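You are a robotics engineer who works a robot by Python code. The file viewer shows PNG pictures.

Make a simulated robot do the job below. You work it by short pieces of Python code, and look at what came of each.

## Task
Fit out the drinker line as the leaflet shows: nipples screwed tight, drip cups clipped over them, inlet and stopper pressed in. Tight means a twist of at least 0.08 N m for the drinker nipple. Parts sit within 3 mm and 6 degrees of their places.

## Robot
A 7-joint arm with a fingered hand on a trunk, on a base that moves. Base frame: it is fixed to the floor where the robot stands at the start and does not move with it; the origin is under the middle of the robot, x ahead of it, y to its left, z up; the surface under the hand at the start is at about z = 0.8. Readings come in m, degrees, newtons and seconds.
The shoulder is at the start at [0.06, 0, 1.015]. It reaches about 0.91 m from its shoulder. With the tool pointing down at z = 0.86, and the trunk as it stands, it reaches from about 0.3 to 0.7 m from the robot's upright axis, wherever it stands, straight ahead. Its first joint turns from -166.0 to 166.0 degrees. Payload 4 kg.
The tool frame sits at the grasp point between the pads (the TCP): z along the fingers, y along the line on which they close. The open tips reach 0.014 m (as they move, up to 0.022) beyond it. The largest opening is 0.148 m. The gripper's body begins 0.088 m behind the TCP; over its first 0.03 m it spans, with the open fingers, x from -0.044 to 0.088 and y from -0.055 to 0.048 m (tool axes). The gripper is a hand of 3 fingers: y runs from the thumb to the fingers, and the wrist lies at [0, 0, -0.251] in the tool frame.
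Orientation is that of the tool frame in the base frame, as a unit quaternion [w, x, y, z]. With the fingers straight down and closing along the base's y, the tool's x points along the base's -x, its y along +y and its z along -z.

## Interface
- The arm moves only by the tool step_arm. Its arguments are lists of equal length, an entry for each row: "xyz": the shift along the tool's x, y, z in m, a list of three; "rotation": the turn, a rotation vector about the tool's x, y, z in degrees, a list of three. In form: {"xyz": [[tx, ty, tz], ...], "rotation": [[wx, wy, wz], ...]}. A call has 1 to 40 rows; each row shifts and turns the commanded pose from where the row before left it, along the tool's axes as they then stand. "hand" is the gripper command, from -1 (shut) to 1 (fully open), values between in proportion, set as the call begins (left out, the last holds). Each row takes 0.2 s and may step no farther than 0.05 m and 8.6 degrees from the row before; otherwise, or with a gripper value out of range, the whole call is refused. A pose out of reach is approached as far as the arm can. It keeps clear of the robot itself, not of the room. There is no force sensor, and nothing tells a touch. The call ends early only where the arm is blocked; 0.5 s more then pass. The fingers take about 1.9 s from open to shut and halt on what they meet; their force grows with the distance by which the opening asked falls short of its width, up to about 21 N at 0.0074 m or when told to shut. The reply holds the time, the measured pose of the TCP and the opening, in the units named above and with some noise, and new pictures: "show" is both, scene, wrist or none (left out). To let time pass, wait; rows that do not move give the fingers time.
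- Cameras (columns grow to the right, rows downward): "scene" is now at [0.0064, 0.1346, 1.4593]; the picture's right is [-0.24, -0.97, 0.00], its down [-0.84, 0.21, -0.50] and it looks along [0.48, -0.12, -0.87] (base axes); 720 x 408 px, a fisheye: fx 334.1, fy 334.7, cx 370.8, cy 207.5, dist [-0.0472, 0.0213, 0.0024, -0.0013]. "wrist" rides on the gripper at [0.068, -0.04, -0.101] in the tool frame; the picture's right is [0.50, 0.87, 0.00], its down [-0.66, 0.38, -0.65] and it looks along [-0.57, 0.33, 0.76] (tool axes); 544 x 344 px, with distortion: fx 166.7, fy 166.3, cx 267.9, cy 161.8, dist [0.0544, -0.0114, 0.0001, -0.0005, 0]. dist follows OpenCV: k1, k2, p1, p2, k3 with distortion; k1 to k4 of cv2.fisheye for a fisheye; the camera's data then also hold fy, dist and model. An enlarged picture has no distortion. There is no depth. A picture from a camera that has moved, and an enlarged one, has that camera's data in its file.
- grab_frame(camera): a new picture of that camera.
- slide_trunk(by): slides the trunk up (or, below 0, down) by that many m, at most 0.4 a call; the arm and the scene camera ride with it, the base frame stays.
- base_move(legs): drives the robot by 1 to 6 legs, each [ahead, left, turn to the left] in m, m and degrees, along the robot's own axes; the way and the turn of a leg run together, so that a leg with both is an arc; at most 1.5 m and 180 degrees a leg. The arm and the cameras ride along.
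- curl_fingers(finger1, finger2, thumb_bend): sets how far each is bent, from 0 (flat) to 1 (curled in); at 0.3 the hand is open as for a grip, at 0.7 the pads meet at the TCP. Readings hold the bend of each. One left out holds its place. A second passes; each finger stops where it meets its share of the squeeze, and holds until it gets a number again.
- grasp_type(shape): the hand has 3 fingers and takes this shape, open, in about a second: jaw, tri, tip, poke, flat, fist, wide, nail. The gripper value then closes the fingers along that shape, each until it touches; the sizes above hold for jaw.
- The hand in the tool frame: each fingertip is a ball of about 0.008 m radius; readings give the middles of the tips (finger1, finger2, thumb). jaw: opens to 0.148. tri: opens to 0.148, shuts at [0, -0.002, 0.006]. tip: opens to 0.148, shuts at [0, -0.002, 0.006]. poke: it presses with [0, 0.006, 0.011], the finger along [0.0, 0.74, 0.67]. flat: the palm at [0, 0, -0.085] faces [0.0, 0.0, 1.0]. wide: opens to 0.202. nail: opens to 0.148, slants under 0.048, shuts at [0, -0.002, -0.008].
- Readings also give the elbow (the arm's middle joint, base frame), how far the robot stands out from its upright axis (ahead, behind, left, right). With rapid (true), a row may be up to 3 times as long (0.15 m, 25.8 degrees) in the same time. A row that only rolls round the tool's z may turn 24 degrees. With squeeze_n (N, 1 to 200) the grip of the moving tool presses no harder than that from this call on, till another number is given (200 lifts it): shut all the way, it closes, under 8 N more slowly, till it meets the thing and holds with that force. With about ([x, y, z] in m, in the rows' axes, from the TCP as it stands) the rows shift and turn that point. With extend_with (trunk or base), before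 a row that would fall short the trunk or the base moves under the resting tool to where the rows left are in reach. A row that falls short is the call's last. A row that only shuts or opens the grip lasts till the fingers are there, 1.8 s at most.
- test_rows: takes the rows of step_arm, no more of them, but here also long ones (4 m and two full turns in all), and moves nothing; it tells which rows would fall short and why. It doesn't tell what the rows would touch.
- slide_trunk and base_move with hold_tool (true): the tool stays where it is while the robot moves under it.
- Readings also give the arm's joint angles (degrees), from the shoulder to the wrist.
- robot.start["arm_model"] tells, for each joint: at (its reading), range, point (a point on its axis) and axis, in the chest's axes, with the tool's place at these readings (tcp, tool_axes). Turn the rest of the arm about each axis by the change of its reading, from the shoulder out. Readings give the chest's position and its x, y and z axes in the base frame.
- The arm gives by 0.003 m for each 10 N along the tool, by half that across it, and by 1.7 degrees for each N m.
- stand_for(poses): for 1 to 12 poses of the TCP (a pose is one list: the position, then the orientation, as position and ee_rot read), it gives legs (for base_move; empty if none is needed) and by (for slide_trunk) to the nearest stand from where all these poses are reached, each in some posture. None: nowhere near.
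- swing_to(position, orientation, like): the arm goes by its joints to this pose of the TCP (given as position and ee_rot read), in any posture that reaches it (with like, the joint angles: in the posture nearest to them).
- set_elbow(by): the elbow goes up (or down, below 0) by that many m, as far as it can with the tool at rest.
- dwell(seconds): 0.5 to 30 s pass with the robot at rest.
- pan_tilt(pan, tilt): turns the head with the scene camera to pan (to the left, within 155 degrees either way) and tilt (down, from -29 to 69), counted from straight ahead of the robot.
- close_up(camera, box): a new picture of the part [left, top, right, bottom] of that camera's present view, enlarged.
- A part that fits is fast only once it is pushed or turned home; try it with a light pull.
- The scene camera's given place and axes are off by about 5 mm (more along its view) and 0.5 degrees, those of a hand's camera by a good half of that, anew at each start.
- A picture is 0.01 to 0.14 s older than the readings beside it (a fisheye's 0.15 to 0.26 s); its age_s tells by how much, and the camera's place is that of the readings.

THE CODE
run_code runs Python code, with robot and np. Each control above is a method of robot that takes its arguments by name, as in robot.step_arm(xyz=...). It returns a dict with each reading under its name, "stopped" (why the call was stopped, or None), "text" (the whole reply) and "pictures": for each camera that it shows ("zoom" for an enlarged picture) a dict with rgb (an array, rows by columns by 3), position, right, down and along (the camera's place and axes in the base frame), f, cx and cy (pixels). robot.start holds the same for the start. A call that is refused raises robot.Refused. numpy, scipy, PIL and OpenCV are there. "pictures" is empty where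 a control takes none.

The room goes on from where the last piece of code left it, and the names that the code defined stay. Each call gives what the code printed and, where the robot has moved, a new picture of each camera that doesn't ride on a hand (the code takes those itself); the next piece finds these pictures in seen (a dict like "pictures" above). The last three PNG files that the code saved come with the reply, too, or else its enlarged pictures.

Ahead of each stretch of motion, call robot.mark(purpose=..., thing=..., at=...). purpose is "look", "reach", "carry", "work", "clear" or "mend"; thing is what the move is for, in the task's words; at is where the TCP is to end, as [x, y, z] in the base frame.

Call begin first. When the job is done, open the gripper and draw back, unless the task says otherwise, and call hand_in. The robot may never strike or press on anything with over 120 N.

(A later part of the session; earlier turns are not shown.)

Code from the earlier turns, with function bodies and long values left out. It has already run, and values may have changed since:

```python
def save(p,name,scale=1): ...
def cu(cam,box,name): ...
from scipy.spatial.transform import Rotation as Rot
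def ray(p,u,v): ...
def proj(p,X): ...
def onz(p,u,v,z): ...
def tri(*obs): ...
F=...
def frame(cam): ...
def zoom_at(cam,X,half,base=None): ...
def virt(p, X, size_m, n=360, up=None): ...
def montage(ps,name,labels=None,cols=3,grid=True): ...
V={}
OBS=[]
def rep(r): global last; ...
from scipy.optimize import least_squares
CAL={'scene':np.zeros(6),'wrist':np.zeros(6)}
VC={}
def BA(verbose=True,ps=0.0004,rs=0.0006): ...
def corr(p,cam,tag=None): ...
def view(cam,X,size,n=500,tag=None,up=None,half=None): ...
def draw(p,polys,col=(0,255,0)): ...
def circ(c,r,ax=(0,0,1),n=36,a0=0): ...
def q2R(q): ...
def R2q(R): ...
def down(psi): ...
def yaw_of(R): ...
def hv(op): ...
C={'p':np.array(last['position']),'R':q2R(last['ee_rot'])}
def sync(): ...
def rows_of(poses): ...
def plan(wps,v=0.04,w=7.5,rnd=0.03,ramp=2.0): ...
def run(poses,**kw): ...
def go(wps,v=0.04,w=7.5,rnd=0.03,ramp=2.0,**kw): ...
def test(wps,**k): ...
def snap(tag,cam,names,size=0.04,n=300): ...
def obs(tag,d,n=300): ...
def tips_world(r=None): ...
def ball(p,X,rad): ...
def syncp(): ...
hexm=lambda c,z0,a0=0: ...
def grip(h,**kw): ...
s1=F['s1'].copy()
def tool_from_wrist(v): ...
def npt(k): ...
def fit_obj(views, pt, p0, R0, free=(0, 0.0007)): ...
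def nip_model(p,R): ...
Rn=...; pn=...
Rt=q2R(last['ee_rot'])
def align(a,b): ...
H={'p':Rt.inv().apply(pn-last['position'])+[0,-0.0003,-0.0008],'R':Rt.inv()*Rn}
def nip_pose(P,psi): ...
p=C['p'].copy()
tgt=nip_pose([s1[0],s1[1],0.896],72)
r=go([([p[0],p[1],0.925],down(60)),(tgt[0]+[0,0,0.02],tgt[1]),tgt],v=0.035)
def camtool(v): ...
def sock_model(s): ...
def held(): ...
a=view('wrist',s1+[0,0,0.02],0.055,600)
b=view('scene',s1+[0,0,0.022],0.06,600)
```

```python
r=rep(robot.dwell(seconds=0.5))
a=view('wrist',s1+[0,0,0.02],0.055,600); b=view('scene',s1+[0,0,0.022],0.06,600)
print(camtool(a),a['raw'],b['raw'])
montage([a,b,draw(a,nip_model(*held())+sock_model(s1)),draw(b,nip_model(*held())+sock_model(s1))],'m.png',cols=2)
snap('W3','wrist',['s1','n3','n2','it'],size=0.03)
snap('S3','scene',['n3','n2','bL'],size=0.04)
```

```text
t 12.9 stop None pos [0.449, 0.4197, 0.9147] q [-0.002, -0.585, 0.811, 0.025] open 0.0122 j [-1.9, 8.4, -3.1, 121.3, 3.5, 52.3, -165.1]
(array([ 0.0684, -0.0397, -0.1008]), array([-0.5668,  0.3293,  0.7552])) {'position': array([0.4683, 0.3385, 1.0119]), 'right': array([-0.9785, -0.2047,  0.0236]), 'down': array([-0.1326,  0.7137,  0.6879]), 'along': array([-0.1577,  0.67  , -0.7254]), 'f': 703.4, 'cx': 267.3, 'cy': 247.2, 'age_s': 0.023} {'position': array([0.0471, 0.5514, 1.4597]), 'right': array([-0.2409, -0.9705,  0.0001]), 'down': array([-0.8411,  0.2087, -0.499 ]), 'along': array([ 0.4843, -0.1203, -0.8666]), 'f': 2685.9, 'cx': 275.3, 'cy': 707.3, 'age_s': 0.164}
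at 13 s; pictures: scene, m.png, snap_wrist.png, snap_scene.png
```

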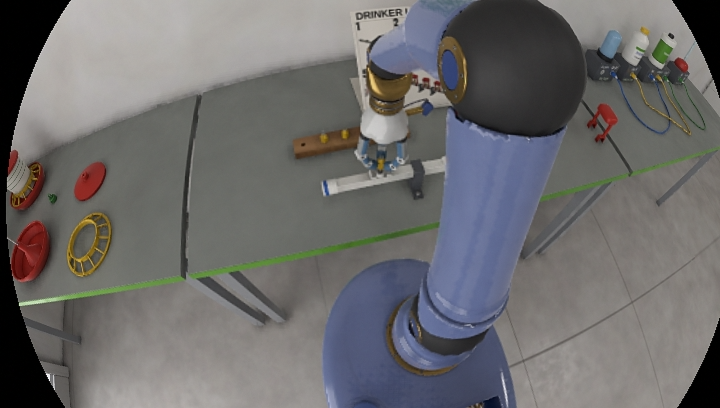

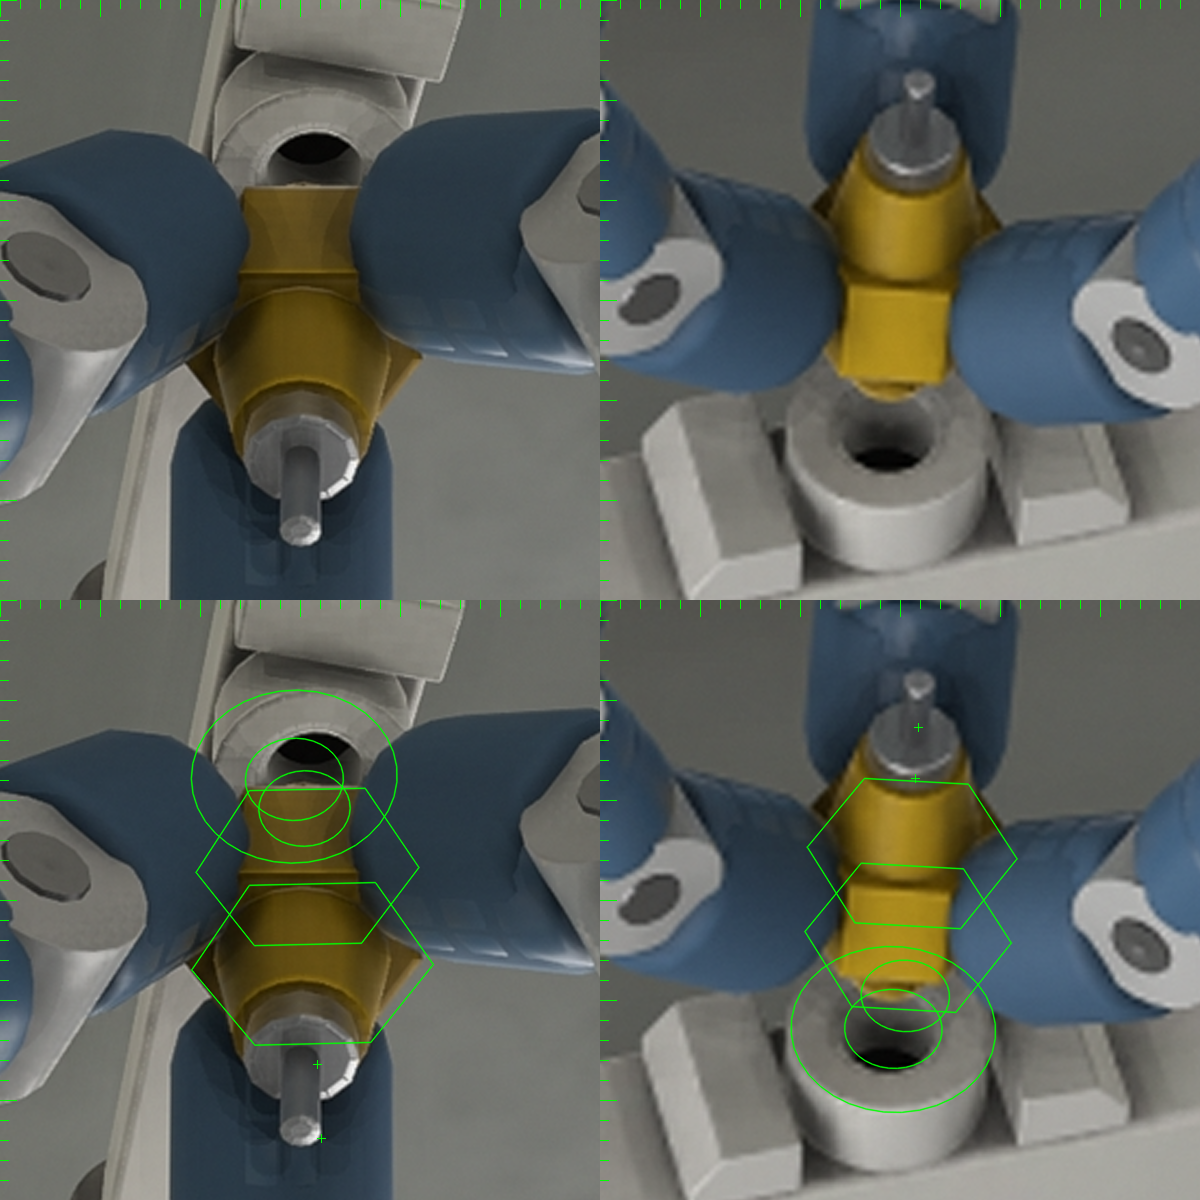

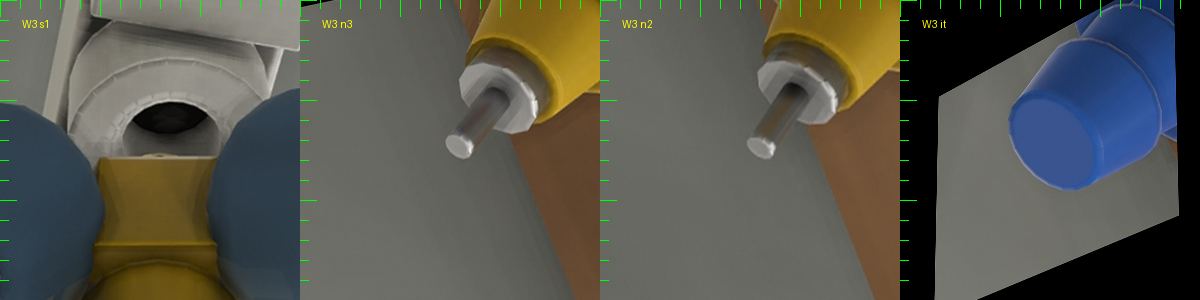

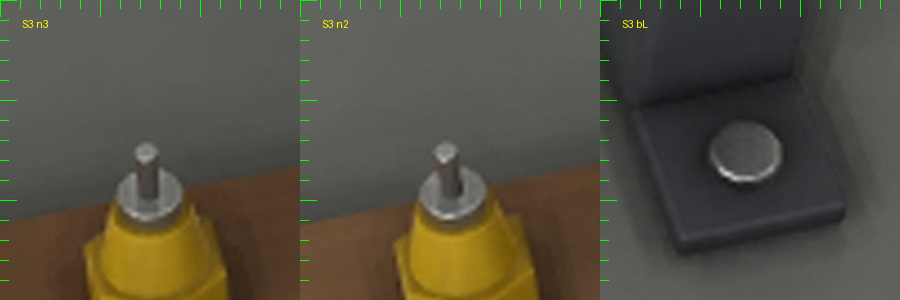

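```python
def BA(verbose=True):
    keys=sorted({o['k'] for o in OBS}); tags=sorted({o['tag'] for o in OBS})
    def unpack(x):
        c={'scene':x[:6],'wrist':x[6:12]}
        P={k:x[12+3*i:15+3*i] for i,k in enumerate(keys)}; b=12+3*len(keys)
        T={t:x[b+6*i:b+6*i+6] for i,t in enumerate(tags)}
        return c,P,T
    def res(x,raw=False):
        c,P,T=unpack(x); out=[]; rw=[]
        Rc={t:None for t in tags}
        for o in OBS:
            cc=c[o['cam']]+T[o['tag']]
            if Rc[o['tag']] is None: Rc[o['tag']]=Rot.from_rotvec(cc[3:]).as_matrix()
            org=o['o']+o['R']@cc[:3]; d=o['R']@Rc[o['tag']]@o['d']; d/=np.linalg.norm(d)
            e=P[o['k']]-org; L=e@d; e=e-L*d
            out+=list(e/(0.0001+0.0002*L)); rw.append(np.linalg.norm(e))
        if raw: return rw
        out+=list(c['scene'][:3]/np.array([0.004,0.004,0.007]))+list(c['scene'][3:]/0.007)+list(c['wrist'][:3]/np.array([0.0025,0.0025,0.004]))+list(c['wrist'][3:]/0.004)
        for t in tags:
            ps,rs=(0.0008,0.002) if t[0]=='W' else (0.0004,0.0006)
            out+=list(T[t][:3]/ps)+list(T[t][3:]/rs)
        for k in keys: out+=list((P[k]-F[k])/0.1)
        return np.array(out)
    x0=np.concatenate([CAL['scene'],CAL['wrist']]+[F[k] for k in keys]+[VC.get(t,np.zeros(6)) for t in tags])
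    s=least_squares(res,x0,x_scale=0.001)
    c,P,T=unpack(s.x); cov=np.linalg.inv(s.jac.T@s.jac); sd=np.sqrt(np.diag(cov)); cs,Ps,Ts=unpack(sd)
    CAL.update(c); F.update(P); VC.update(T)
    if verbose:
        print('cost',s.cost,'n',len(OBS))
        for k in c: print(k,c[k][:3]*1000,np.degrees(c[k][3:]),'sd',cs[k][:3]*1000,np.degrees(cs[k][3:]))
        for k in keys: print(k,P[k],'sd',np.round(Ps[k]*1000,1))
        rw=res(s.x,True); print('worst',[(OBS[i]['tag'],OBS[i]['k'],float(round(rw[i]*1000,2))) for i in np.argsort(rw)[::-1][:5]])
        print({t:np.round(np.r_[T[t][:3]*1000,np.degrees(T[t][3:])],2).tolist() for t in tags})
def recorr(v,tag):
    # same picture, pose from the present calibration
    s=v['src']; Rs=np.array([s['right'],s['down'],s['along']]).T
    w=corr(v['raw'],v['cam'],tag); Rw=np.array([w['right'],w['down'],w['along']]).T
    M=Rw@np.linalg.inv(Rs); q=dict(v); q['position']=w['position']; q['src']=w
    for k in('right','down','along'): q[k]=M@v[k]
    return q
obs('W3',dict(s1=(170,142),n3=(459,146),n2=(761,148),it=(1052,141)))
obs('S3',dict(n3=(146,152),n2=(445,152),bL=(745,150)))
V[('S3','s1')]=b; obs('S3',dict(s1=(888,429)),n=600)
BA()
a2=recorr(a,'W3'); b2=recorr(b,'S3')
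pn,Rn=fit_obj([(a2,dict(tip=(300,531),col=(301,460),t300=(241,272),t240=(357,272),t180=(420,358),t0=(186,361),b300=(245,188),b240=(357,186))),
  (b2,dict(tip=(918,83),col=(911,139),t120=(845,287),b120=(839,377),t180=(950,293),b180=(946,382)))],npt,held()[0],held()[1],)
montage([draw(a2,nip_model(pn,Rn)+sock_model(F['s1'])),draw(b2,nip_model(pn,Rn)+sock_model(F['s1']))],'m.png')
print('nipple - socket',pn-F['s1'])
```

```text
cost 14.280170279630966 n 50
scene [ 7.7538 -0.244   3.3039] [-0.2175  0.1277 -0.2217] sd [1.2522 2.0934 2.4768] [0.1579 0.0856 0.0772]
wrist [0.5341 0.6068 0.2275] [-0.2669 -0.0814 -0.0156] sd [0.9053 1.8729 2.3286] [0.1213 0.1128 0.1082]
bL [0.416  0.3362 0.8076] sd [1.  1.1 2.8]
bR [0.4163 0.1663 0.8072] sd [1.1 1.1 2.9]
it [0.6156 0.3965 0.8653] sd [1.  1.1 2.9]
n1 [0.6153 0.5763 0.8576] sd [1.1 1.1 3. ]
n2 [0.6153 0.5213 0.8576] sd [1.  1.1 3. ]
n3 [0.6154 0.4663 0.8576] sd [1.  1.1 2.9]
s1 [0.4457 0.4211 0.8819] sd [0.9 1.  2.8]
s2 [0.446  0.2512 0.8813] sd [1.  1.  2.8]
s3 [0.4465 0.081  0.8803] sd [1.1 1.1 2.9]
st [0.6163 0.3316 0.8384] sd [1.1 1.1 3. ]
worst [('S2', 'bR', 0.29), ('S1', 's2', 0.28), ('S2', 's3', 0.26), ('W0', 's2', 0.23), ('S2', 's2', 0.2)]
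{'S0': [0.09, 0.08, -0.03, -0.01, 0.0, 0.0], 'S1': [-0.28, -0.07, 0.17, -0.0, -0.02, -0.03], 'S2': [0.13, -0.01, -0.04, 0.01, 0.01, 0.02], 'S3': [0.15, -0.01, -0.08, 0.01, 0.01, 0.01], 'W0': [0.15, 0.1, 0.13, -0.05, 0.01, -0.03], 'W1': [0.04, 0.36, -0.51, -0.02, 0.01, -0.05], 'W2': [0.52, -0.5, 0.08, 0.03, 0.03, 0.01], 'W3': [-0.66, 0.1, 0.31, -0.02, -0.07, 0.07]}
fit cost 65.7 pos [0.4473 0.4213 0.8982] axis [ 0.0422 -0.0245  0.9988] yaw 13.2 sd mm [0.1  0.24 0.35] deg [0.3  0.23 0.38] off [ 0.   -0.    1.03 -1.36]
nipple - socket [0.0016 0.0002 0.0164]
at 13 s; pictures: m.png
```

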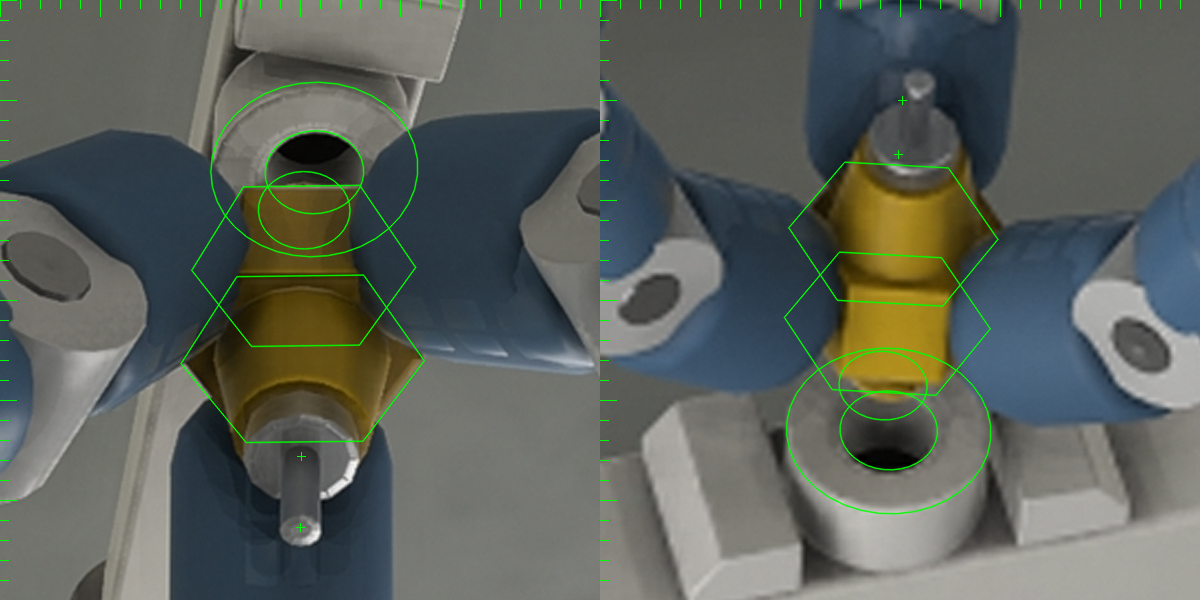

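```python
def npt(k):
    if k=='tip': return np.array([0,0,0.0342])
    if k=='col': return np.array([0,0,0.0262])
    a=np.radians(float(k[1:])); return np.array([0.0100*np.cos(a),0.0100*np.sin(a),{'t':0.0138,'b':0.0002}[k[0]]])
def fit_obj(views,pt,p0,R0,soff=0.0002):
    def res(x):
        R=Rot.from_rotvec(x[3:6])*R0; out=[]
        for i,(p,d) in enumerate(views):
            n=p['rgb'].shape[0]; off=x[6+2*i:8+2*i]; dist=np.linalg.norm(p0-p['position'])
            for k,(u,v) in d.items():
                e=proj(p,x[:3]+R.apply(pt(k)))-np.array([u%n,v%n])
                out+=list((e*dist/p['f']+off)/(0.00015 if p['cam']=='wrist' else 0.00025))
            out+=list(off/(1e-5 if p['cam']=='wrist' else soff))
        return np.array(out)
    s=least_squares(res,np.r_[p0,0,0,0,np.zeros(2*len(views))],x_scale=0.001)
    sd=np.sqrt(np.diag(np.linalg.inv(s.jac.T@s.jac)))
    R=Rot.from_rotvec(s.x[3:6])*R0
    print('fit cost',round(s.cost,1),'pos',s.x[:3],'axis',R.apply([0,0,1]),'yaw',round(np.degrees(np.arctan2(*R.apply([1,0,0])[[1,0]])),1),'sd mm',np.round(sd[:3]*1000,2),'deg',np.round(np.degrees(sd[3:6]),2),'off',np.round(s.x[6:]*1000,2))
    return s.x[:3],R
pn,Rn=fit_obj([(a2,dict(tip=(300,531),col=(301,460),t300=(241,272),t240=(357,272),t180=(420,358),t0=(186,361),b300=(245,188),b240=(357,186))),
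  (b2,dict(tip=(918,83),col=(911,139),t120=(845,287),b120=(839,377),t180=(950,293),b180=(946,382)))],npt,held()[0],held()[1],)
montage([draw(a2,nip_model(pn,Rn)+sock_model(F['s1'])),draw(b2,nip_model(pn,Rn)+sock_model(F['s1']))],'m.png')
print('nipple - socket',pn-F['s1'])
print('in cmd tool',C['R'].inv().apply(pn-C['p']),C['R'].inv().apply(Rn.apply([0,0,1])))
```

```text
fit cost 20.3 pos [0.4476 0.4203 0.8995] axis [ 0.0447 -0.0322  0.9985] yaw 13.2 sd mm [0.11 0.15 0.18] deg [0.3  0.26 0.44] off [-0.   -0.   -0.06  0.07]
nipple - socket [ 0.0018 -0.0008  0.0177]
in cmd tool [0.0013 0.0013 0.0136] [-0.0123 -0.0093 -0.9999]
at 13 s; pictures: m.png
```

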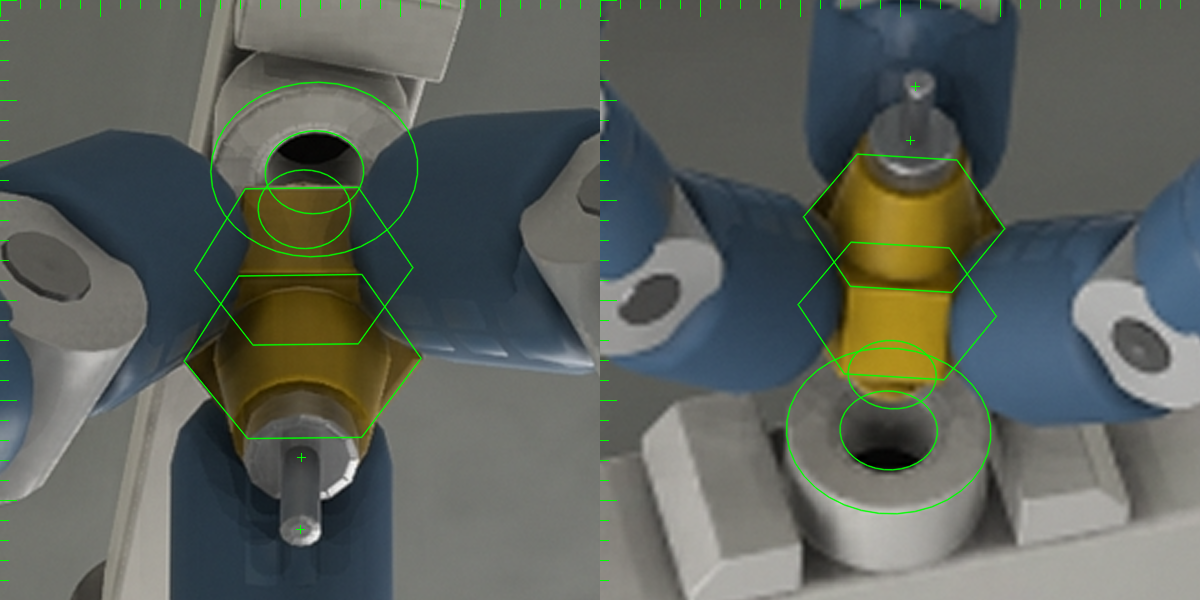

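```python
s1=F['s1'].copy()
H={'p':np.array([0.0003,0.0022,0.016]),'R':C['R'].inv()*Rn}
E=pn-(C['p']+C['R'].apply(H['p'])); print('E',E)
def nip_pose(P,psi,frac=1.0):
    R=down(psi); ax=R.apply(H['R'].apply([0,0,1])); R=Rot.from_rotvec(frac*align(ax,[0,0,1]).as_rotvec())*R
    return (np.array(P)-E-R.apply(H['p']),R)
def look(s,size=0.055):
    a=view('wrist',s+[0,0,0.014],size,600); b=view('scene',s+[0,0,0.014],size+0.005,600)
    return a,b
r=go([nip_pose(s1+[0,0,0.012],72,0.5),nip_pose(s1+[0,0,0.0075],72,0.5)],v=0.004,w=2,rnd=0.002,ramp=1)
print(r['fingertips'])
a,b=look(s1)
Pn=s1+[0,0,0.0075]; Rn2=C['R']*H['R']
montage([a,b,draw(a,nip_model(Pn,Rn2)+sock_model(s1)),draw(b,nip_model(Pn,Rn2)+sock_model(s1))],'m.png',cols=2)
```

```text
E [ 0.0006 -0.0013  0.0023]
t 13.9 stop None pos [0.4464, 0.4209, 0.9027] q [0.005, -0.586, 0.81, 0.0] open 0.0124 j [-3.2, 7.5, -2.8, 124.5, 1.0, 47.5, -162.0]
   err mm [-0.8 -1.  -0.4] deg [ 0.09 -0.1  -0.23] yaw 71.8
[[0.0131, 0.0083, 0.0044], [-0.0133, 0.0068, 0.0048], [0.0002, -0.0118, 0.0063]]
at 14 s; pictures: scene, m.png
```

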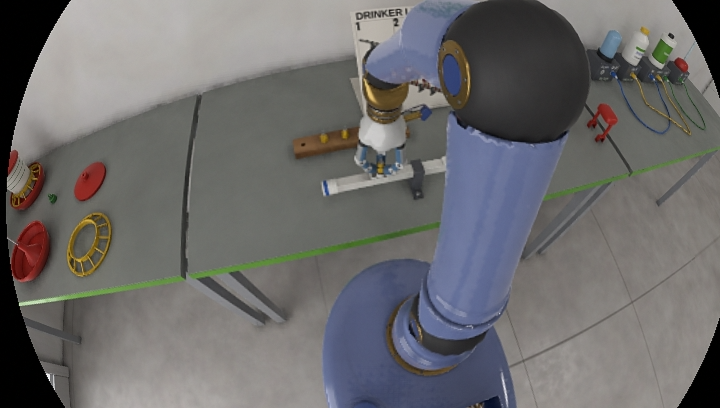

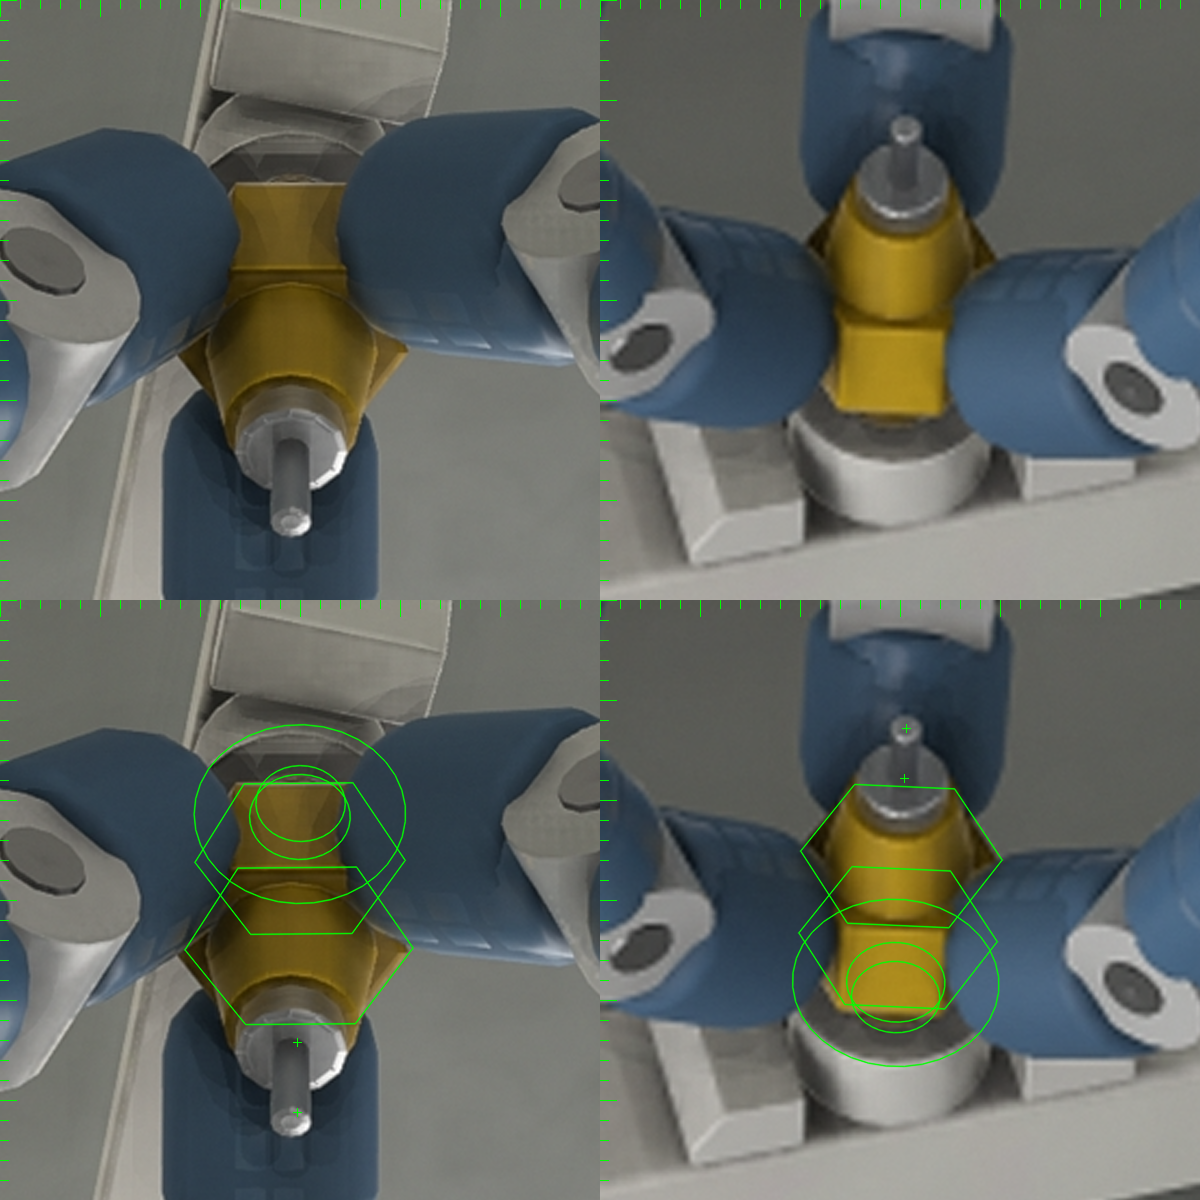

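```python
robot.mark(purpose='work',thing='drinker nipple',at=[s1[0],s1[1],0.897])
def screw(s,psi0,psi1,g0,g1,step=15,frac=0.0,**kw):
    n=int(np.ceil(abs(psi1-psi0)/step)); 
    poses=[nip_pose(s+[0,0,g0+(g1-g0)*t],psi0+(psi1-psi0)*t,frac) for t in np.arange(1,n+1)/n]
    return run(poses,**kw)
poses=[nip_pose(s1+[0,0,g],72-d,f) for g,d,f in [(0.0062,0,0.3),(0.0052,4,0.1),(0.005,12,0),(0.0048,20,0),(0.0046,28,0),(0.0044,36,0),(0.0042,44,0),(0.004,52,0),(0.004,60,0)]]
r=run(poses); print(r['fingertips'])
def show(s,g,size=0.055):
    a,b=look(s,size); R=Rot.from_euler('z',yaw_of(C['R'])-60+1,degrees=True)
    m=nip_model(s+[0,0,g],R)[:4]+sock_model(s)[:1]
    montage([a,b,draw(a,m),draw(b,m)],'m.png',cols=2); return a,b
a,b=show(s1,0.004)
```

```text
t 16.2 stop None pos [0.4462, 0.4206, 0.9036] q [0.003, -0.106, 0.994, -0.002] open 0.0131 j [-8.0, 7.6, -7.6, 124.7, 1.0, 47.4, -102.3]
   err mm [0.3 0.3 4. ] deg [-0.19 -0.37  0.17] yaw 12.2
[[0.0131, 0.0083, 0.0044], [-0.0118, 0.0074, 0.0057], [0.0002, -0.0118, 0.0063]]
at 16 s; pictures: scene, m.png
```

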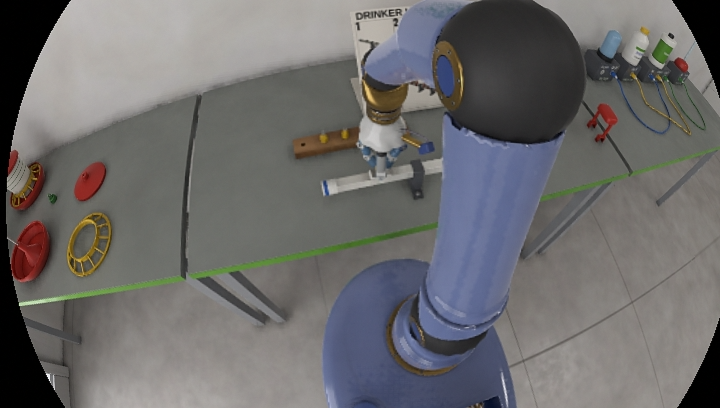

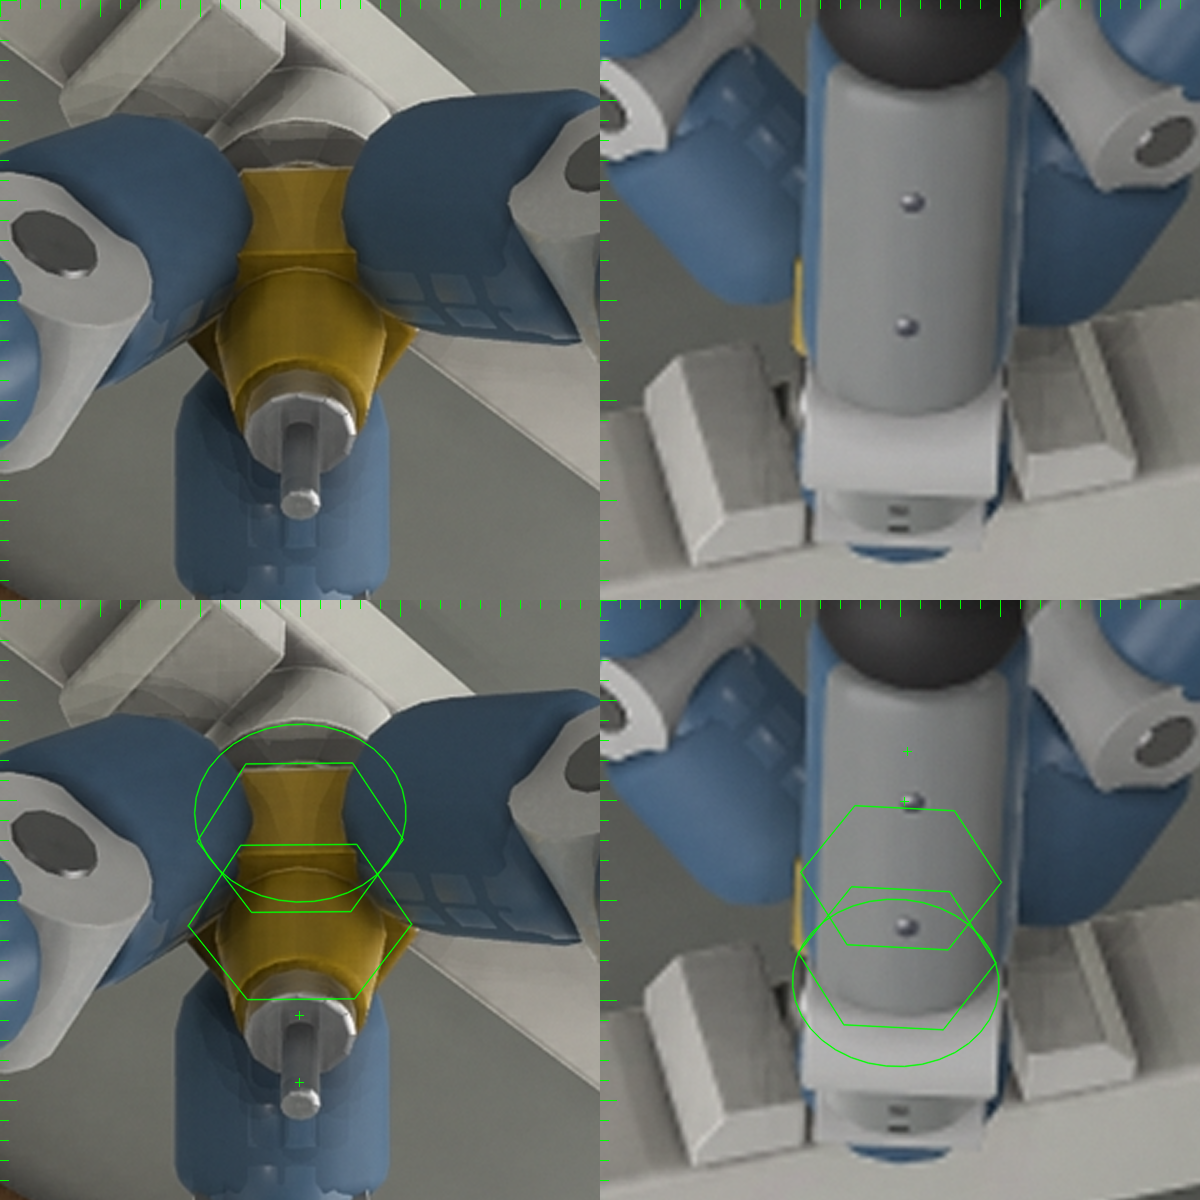

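```python
r=screw(s1,12,-108,0.0045,0.004,step=8.5); print(r['fingertips'])
a,b=show(s1,0.005)
```

```text
t 19.6 stop None pos [0.4437, 0.4219, 0.9027] q [0.002, 0.809, 0.588, 0.002] open 0.0131 j [-22.5, 7.8, -22.9, 125.2, 4.0, 47.4, 15.1]
   err mm [ 0.8 -0.9  3.1] deg [-0.05 -0.32  0.02] yaw -108.0
[[0.0131, 0.0083, 0.0044], [-0.0132, 0.007, 0.0058], [0.0002, -0.0118, 0.0063]]
at 20 s; pictures: scene, m.png
```

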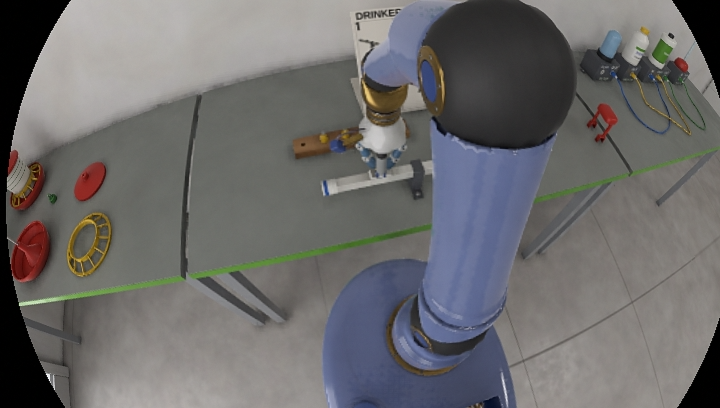

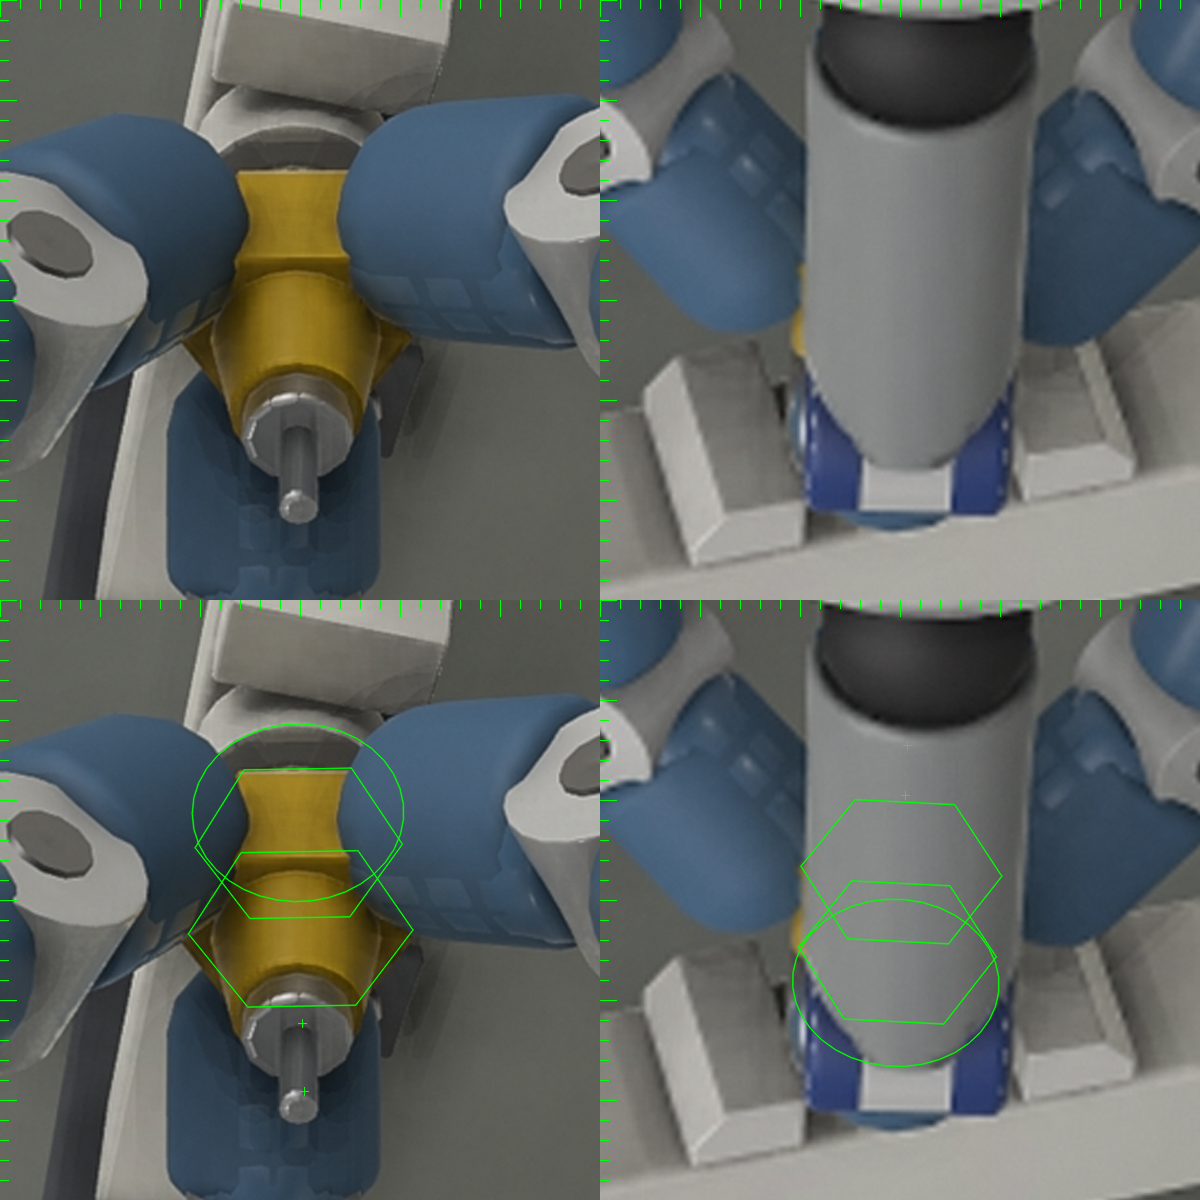

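```python
r=screw(s1,-108,-256,0.004,0.003,step=8.5); print(r['fingertips'])
a,b=show(s1,0.004)
```

```text
t 23.5 stop None pos [0.4478, 0.4216, 0.9019] q [-0.001, 0.788, -0.616, 0.001] open 0.0132 j [-36.1, 10.0, -38.0, 124.4, 8.3, 47.9, 158.9]
   err mm [ 0.6 -1.6  3.3] deg [ 0.02 -0.16 -0.03] yaw 104.0
[[0.0131, 0.0083, 0.0044], [-0.0132, 0.007, 0.0058], [0.0002, -0.0118, 0.0063]]
at 24 s; pictures: scene, m.png
```

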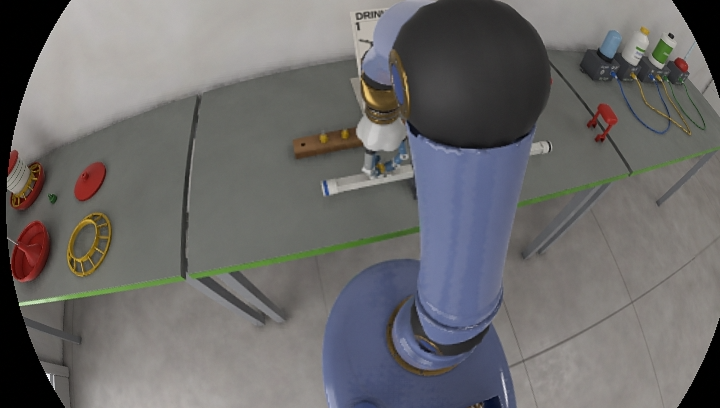

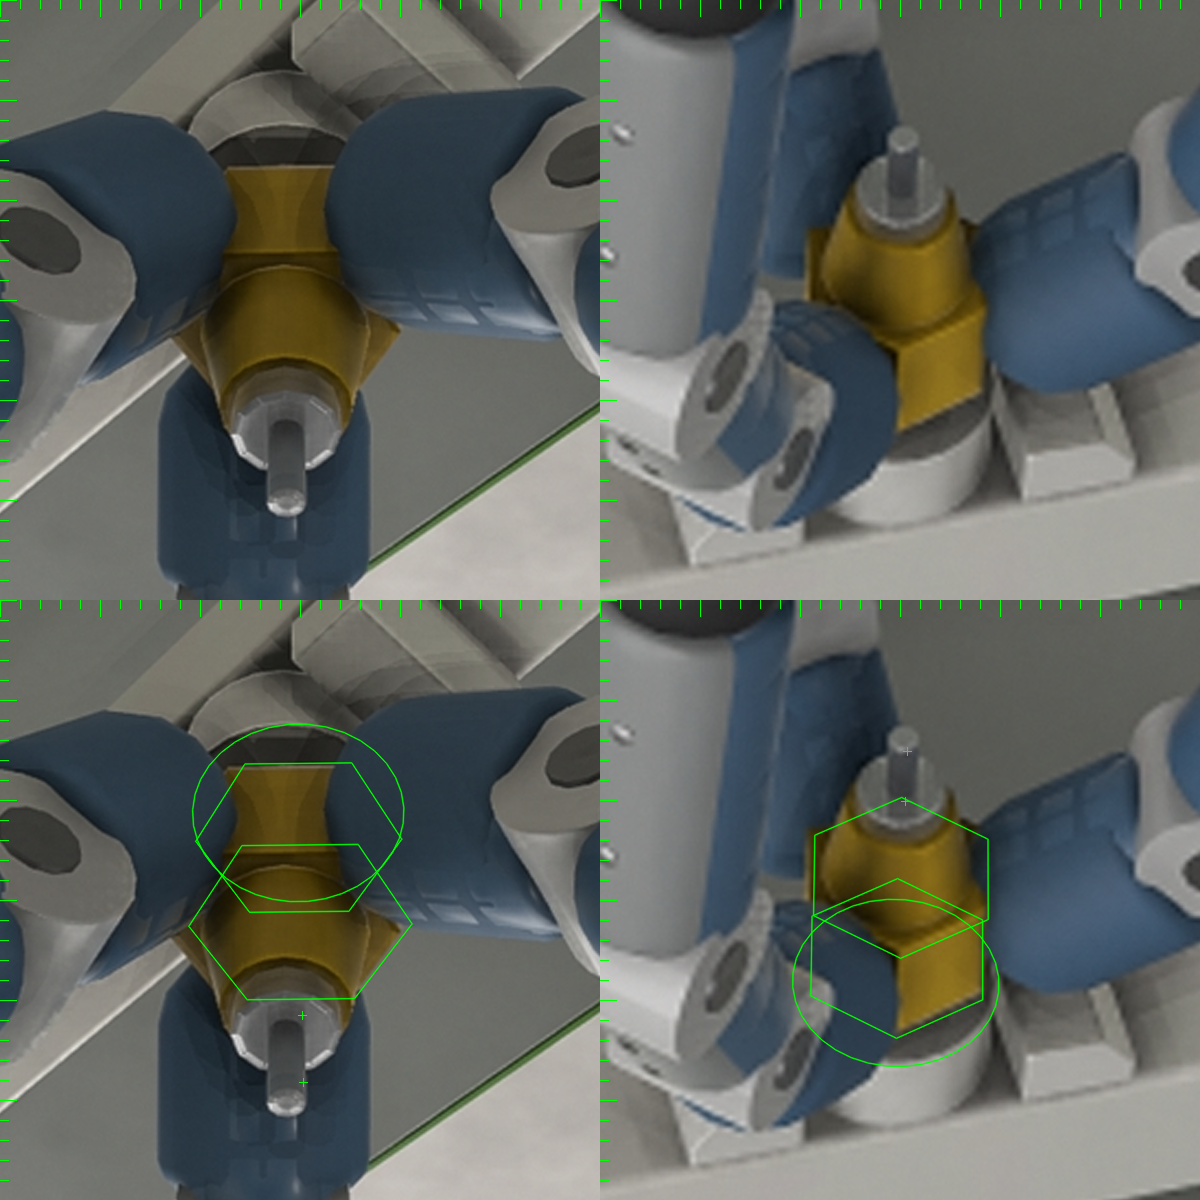

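```python
H={'p':np.array([0,0,0.016]),'R':Rot.from_euler('x',180,degrees=True)}; E=np.array([0.0006,-0.0013,0.001])
def rollrows(s,psi0,psi1,g0,g1,step):
    n=int(np.ceil(abs(psi1-psi0)/step))+1
    w=np.ones(n); w[0]=w[-1]=0.5; t=np.cumsum(w)/w.sum()
    return [nip_pose(s+[0,0,g0+(g1-g0)*x],psi0+(psi1-psi0)*x,0) for x in t]
r=run([nip_pose(s1+[0,0,0.0047],-256,0)],hand=hv(0.034))
print(r['fingertips'])
if r['opening']>0.028:
    r=run(rollrows(s1,-256,44,0.0047,0.0047,23.5))
    a,b=show(s1,0.0047)
```

```text
t 24.2 stop None pos [0.4453, 0.4224, 0.9029] q [-0.001, 0.788, -0.616, 0.001] open 0.0158 j [-36.3, 9.4, -38.1, 124.7, 7.9, 48.0, 159.4]
   err mm [0.2 0.  1.3] deg [ 0.02 -0.16 -0.03] yaw 104.0
[[0.0154, 0.0085, 0.0058], [-0.0136, 0.0082, 0.0049], [0.0005, -0.0151, 0.0061]]
at 24 s; pictures: scene
```

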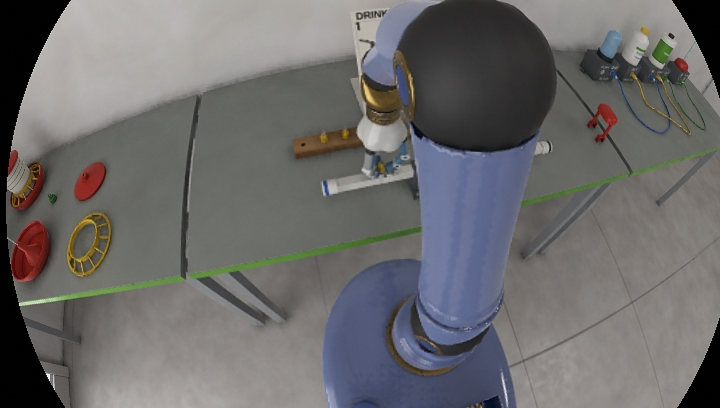

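```python
r=grip(hv(0.034))
if r['opening']>0.028:
    r=run(rollrows(s1,-256,44,0.0047,0.0047,23.5))
    a,b=show(s1,0.0047)
```

```text
t 24.9 stop None pos [0.4448, 0.4227, 0.9026] q [-0.001, 0.787, -0.616, 0.001] open 0.0337 j [-36.3, 9.4, -38.1, 124.8, 7.9, 48.0, 159.4]
   tips [[0.0222, 0.0128, 0.0062], [-0.0213, 0.0122, 0.0053], [0.0006, -0.0246, 0.006]] [0.61, 0.61, 0.61]
t 28.1 stop None pos [0.4451, 0.423, 0.9021] q [-0.001, -0.375, 0.927, 0.002] open 0.0336 j [-9.9, 7.9, -9.6, 124.5, 2.0, 47.9, -135.0]
   err mm [-0.   0.6  0.5] deg [0.17 0.19 0.05] yaw 44.0
at 28 s; pictures: scene, m.png
```

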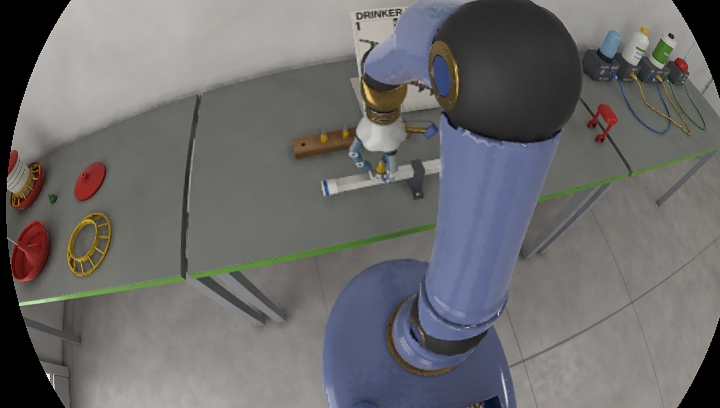

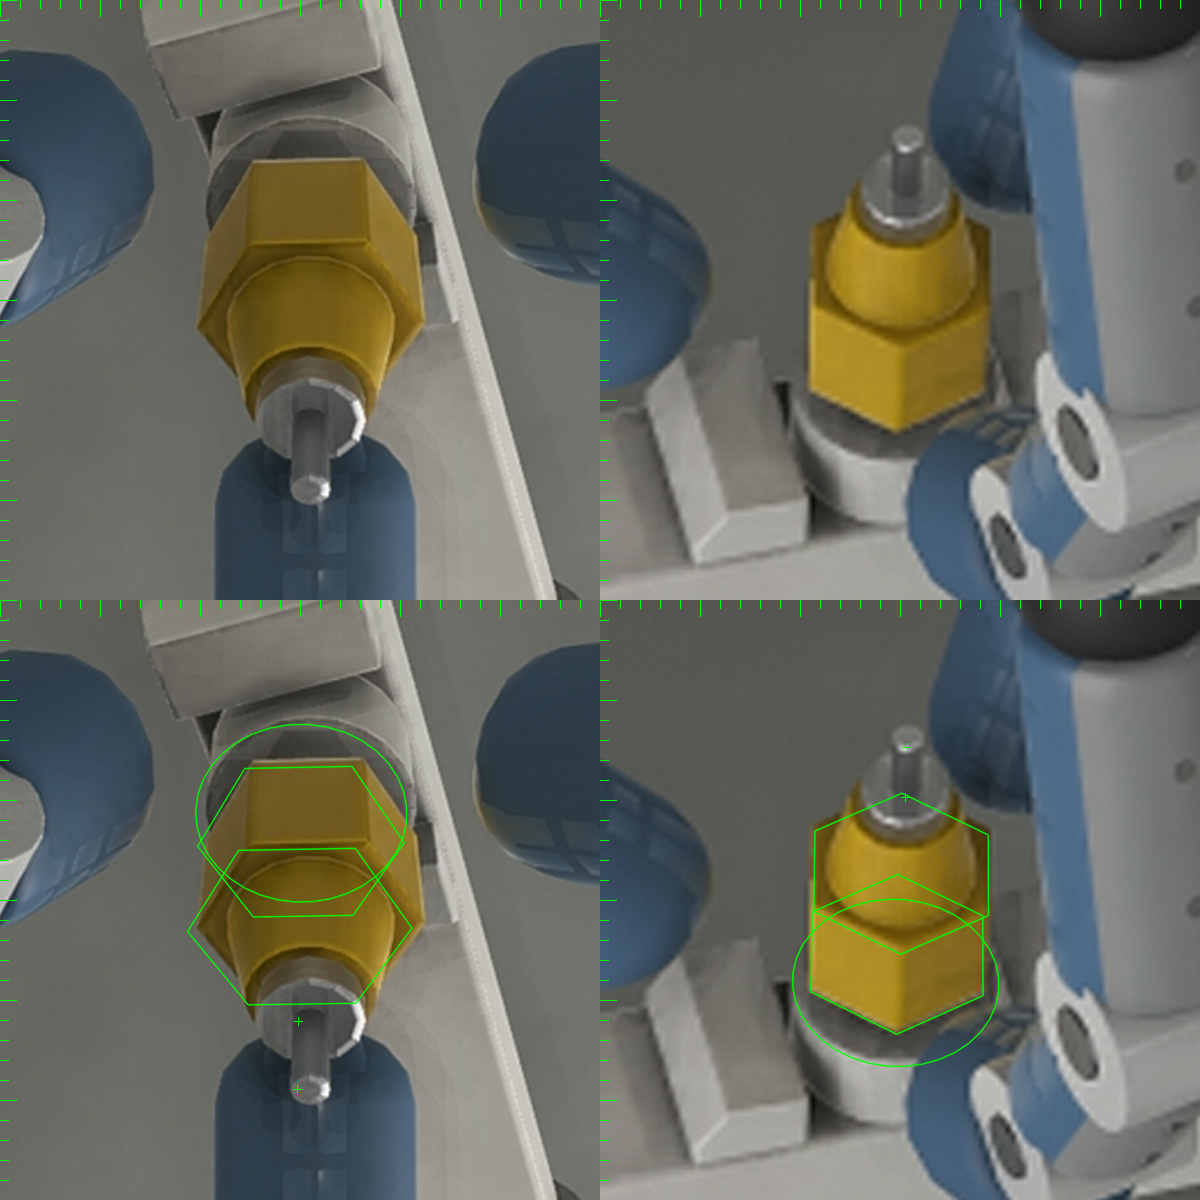

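```python
r=grip(-1,squeeze_n=15)
try:
    r=run(rollrows(s1,44,-256,0.0042,0.0022,15))
except robot.Refused as e:
    print('refused',e)
    r=run(rollrows(s1,44,-256,0.0042,0.0022,8.5))
print(r['fingertips'])
a,b=show(s1,0.003)
```

```text
t 29.4 stop None pos [0.4451, 0.4221, 0.9016] q [0.0, -0.373, 0.928, 0.001] open 0.0122 j [-9.9, 7.9, -9.6, 124.6, 2.0, 47.8, -134.7]
   tips [[0.0124, 0.0067, 0.0058], [-0.0121, 0.0066, 0.0061], [-0.0002, -0.0149, 0.0061]] [0.66, 0.67, 0.66]
t 34.1 stop None pos [0.4456, 0.4222, 0.9006] q [0.0, 0.788, -0.616, 0.001] open 0.0106 j [-39.4, 10.2, -41.5, 124.7, 9.2, 47.9, 158.0]
   err mm [ 0.5 -0.2  1.5] deg [-0.07 -0.09 -0.03] yaw 104.0
[[0.0124, 0.0067, 0.0058], [-0.0113, 0.0071, 0.0061], [-0.0003, -0.0135, 0.0062]]
at 34 s; pictures: scene, m.png
```

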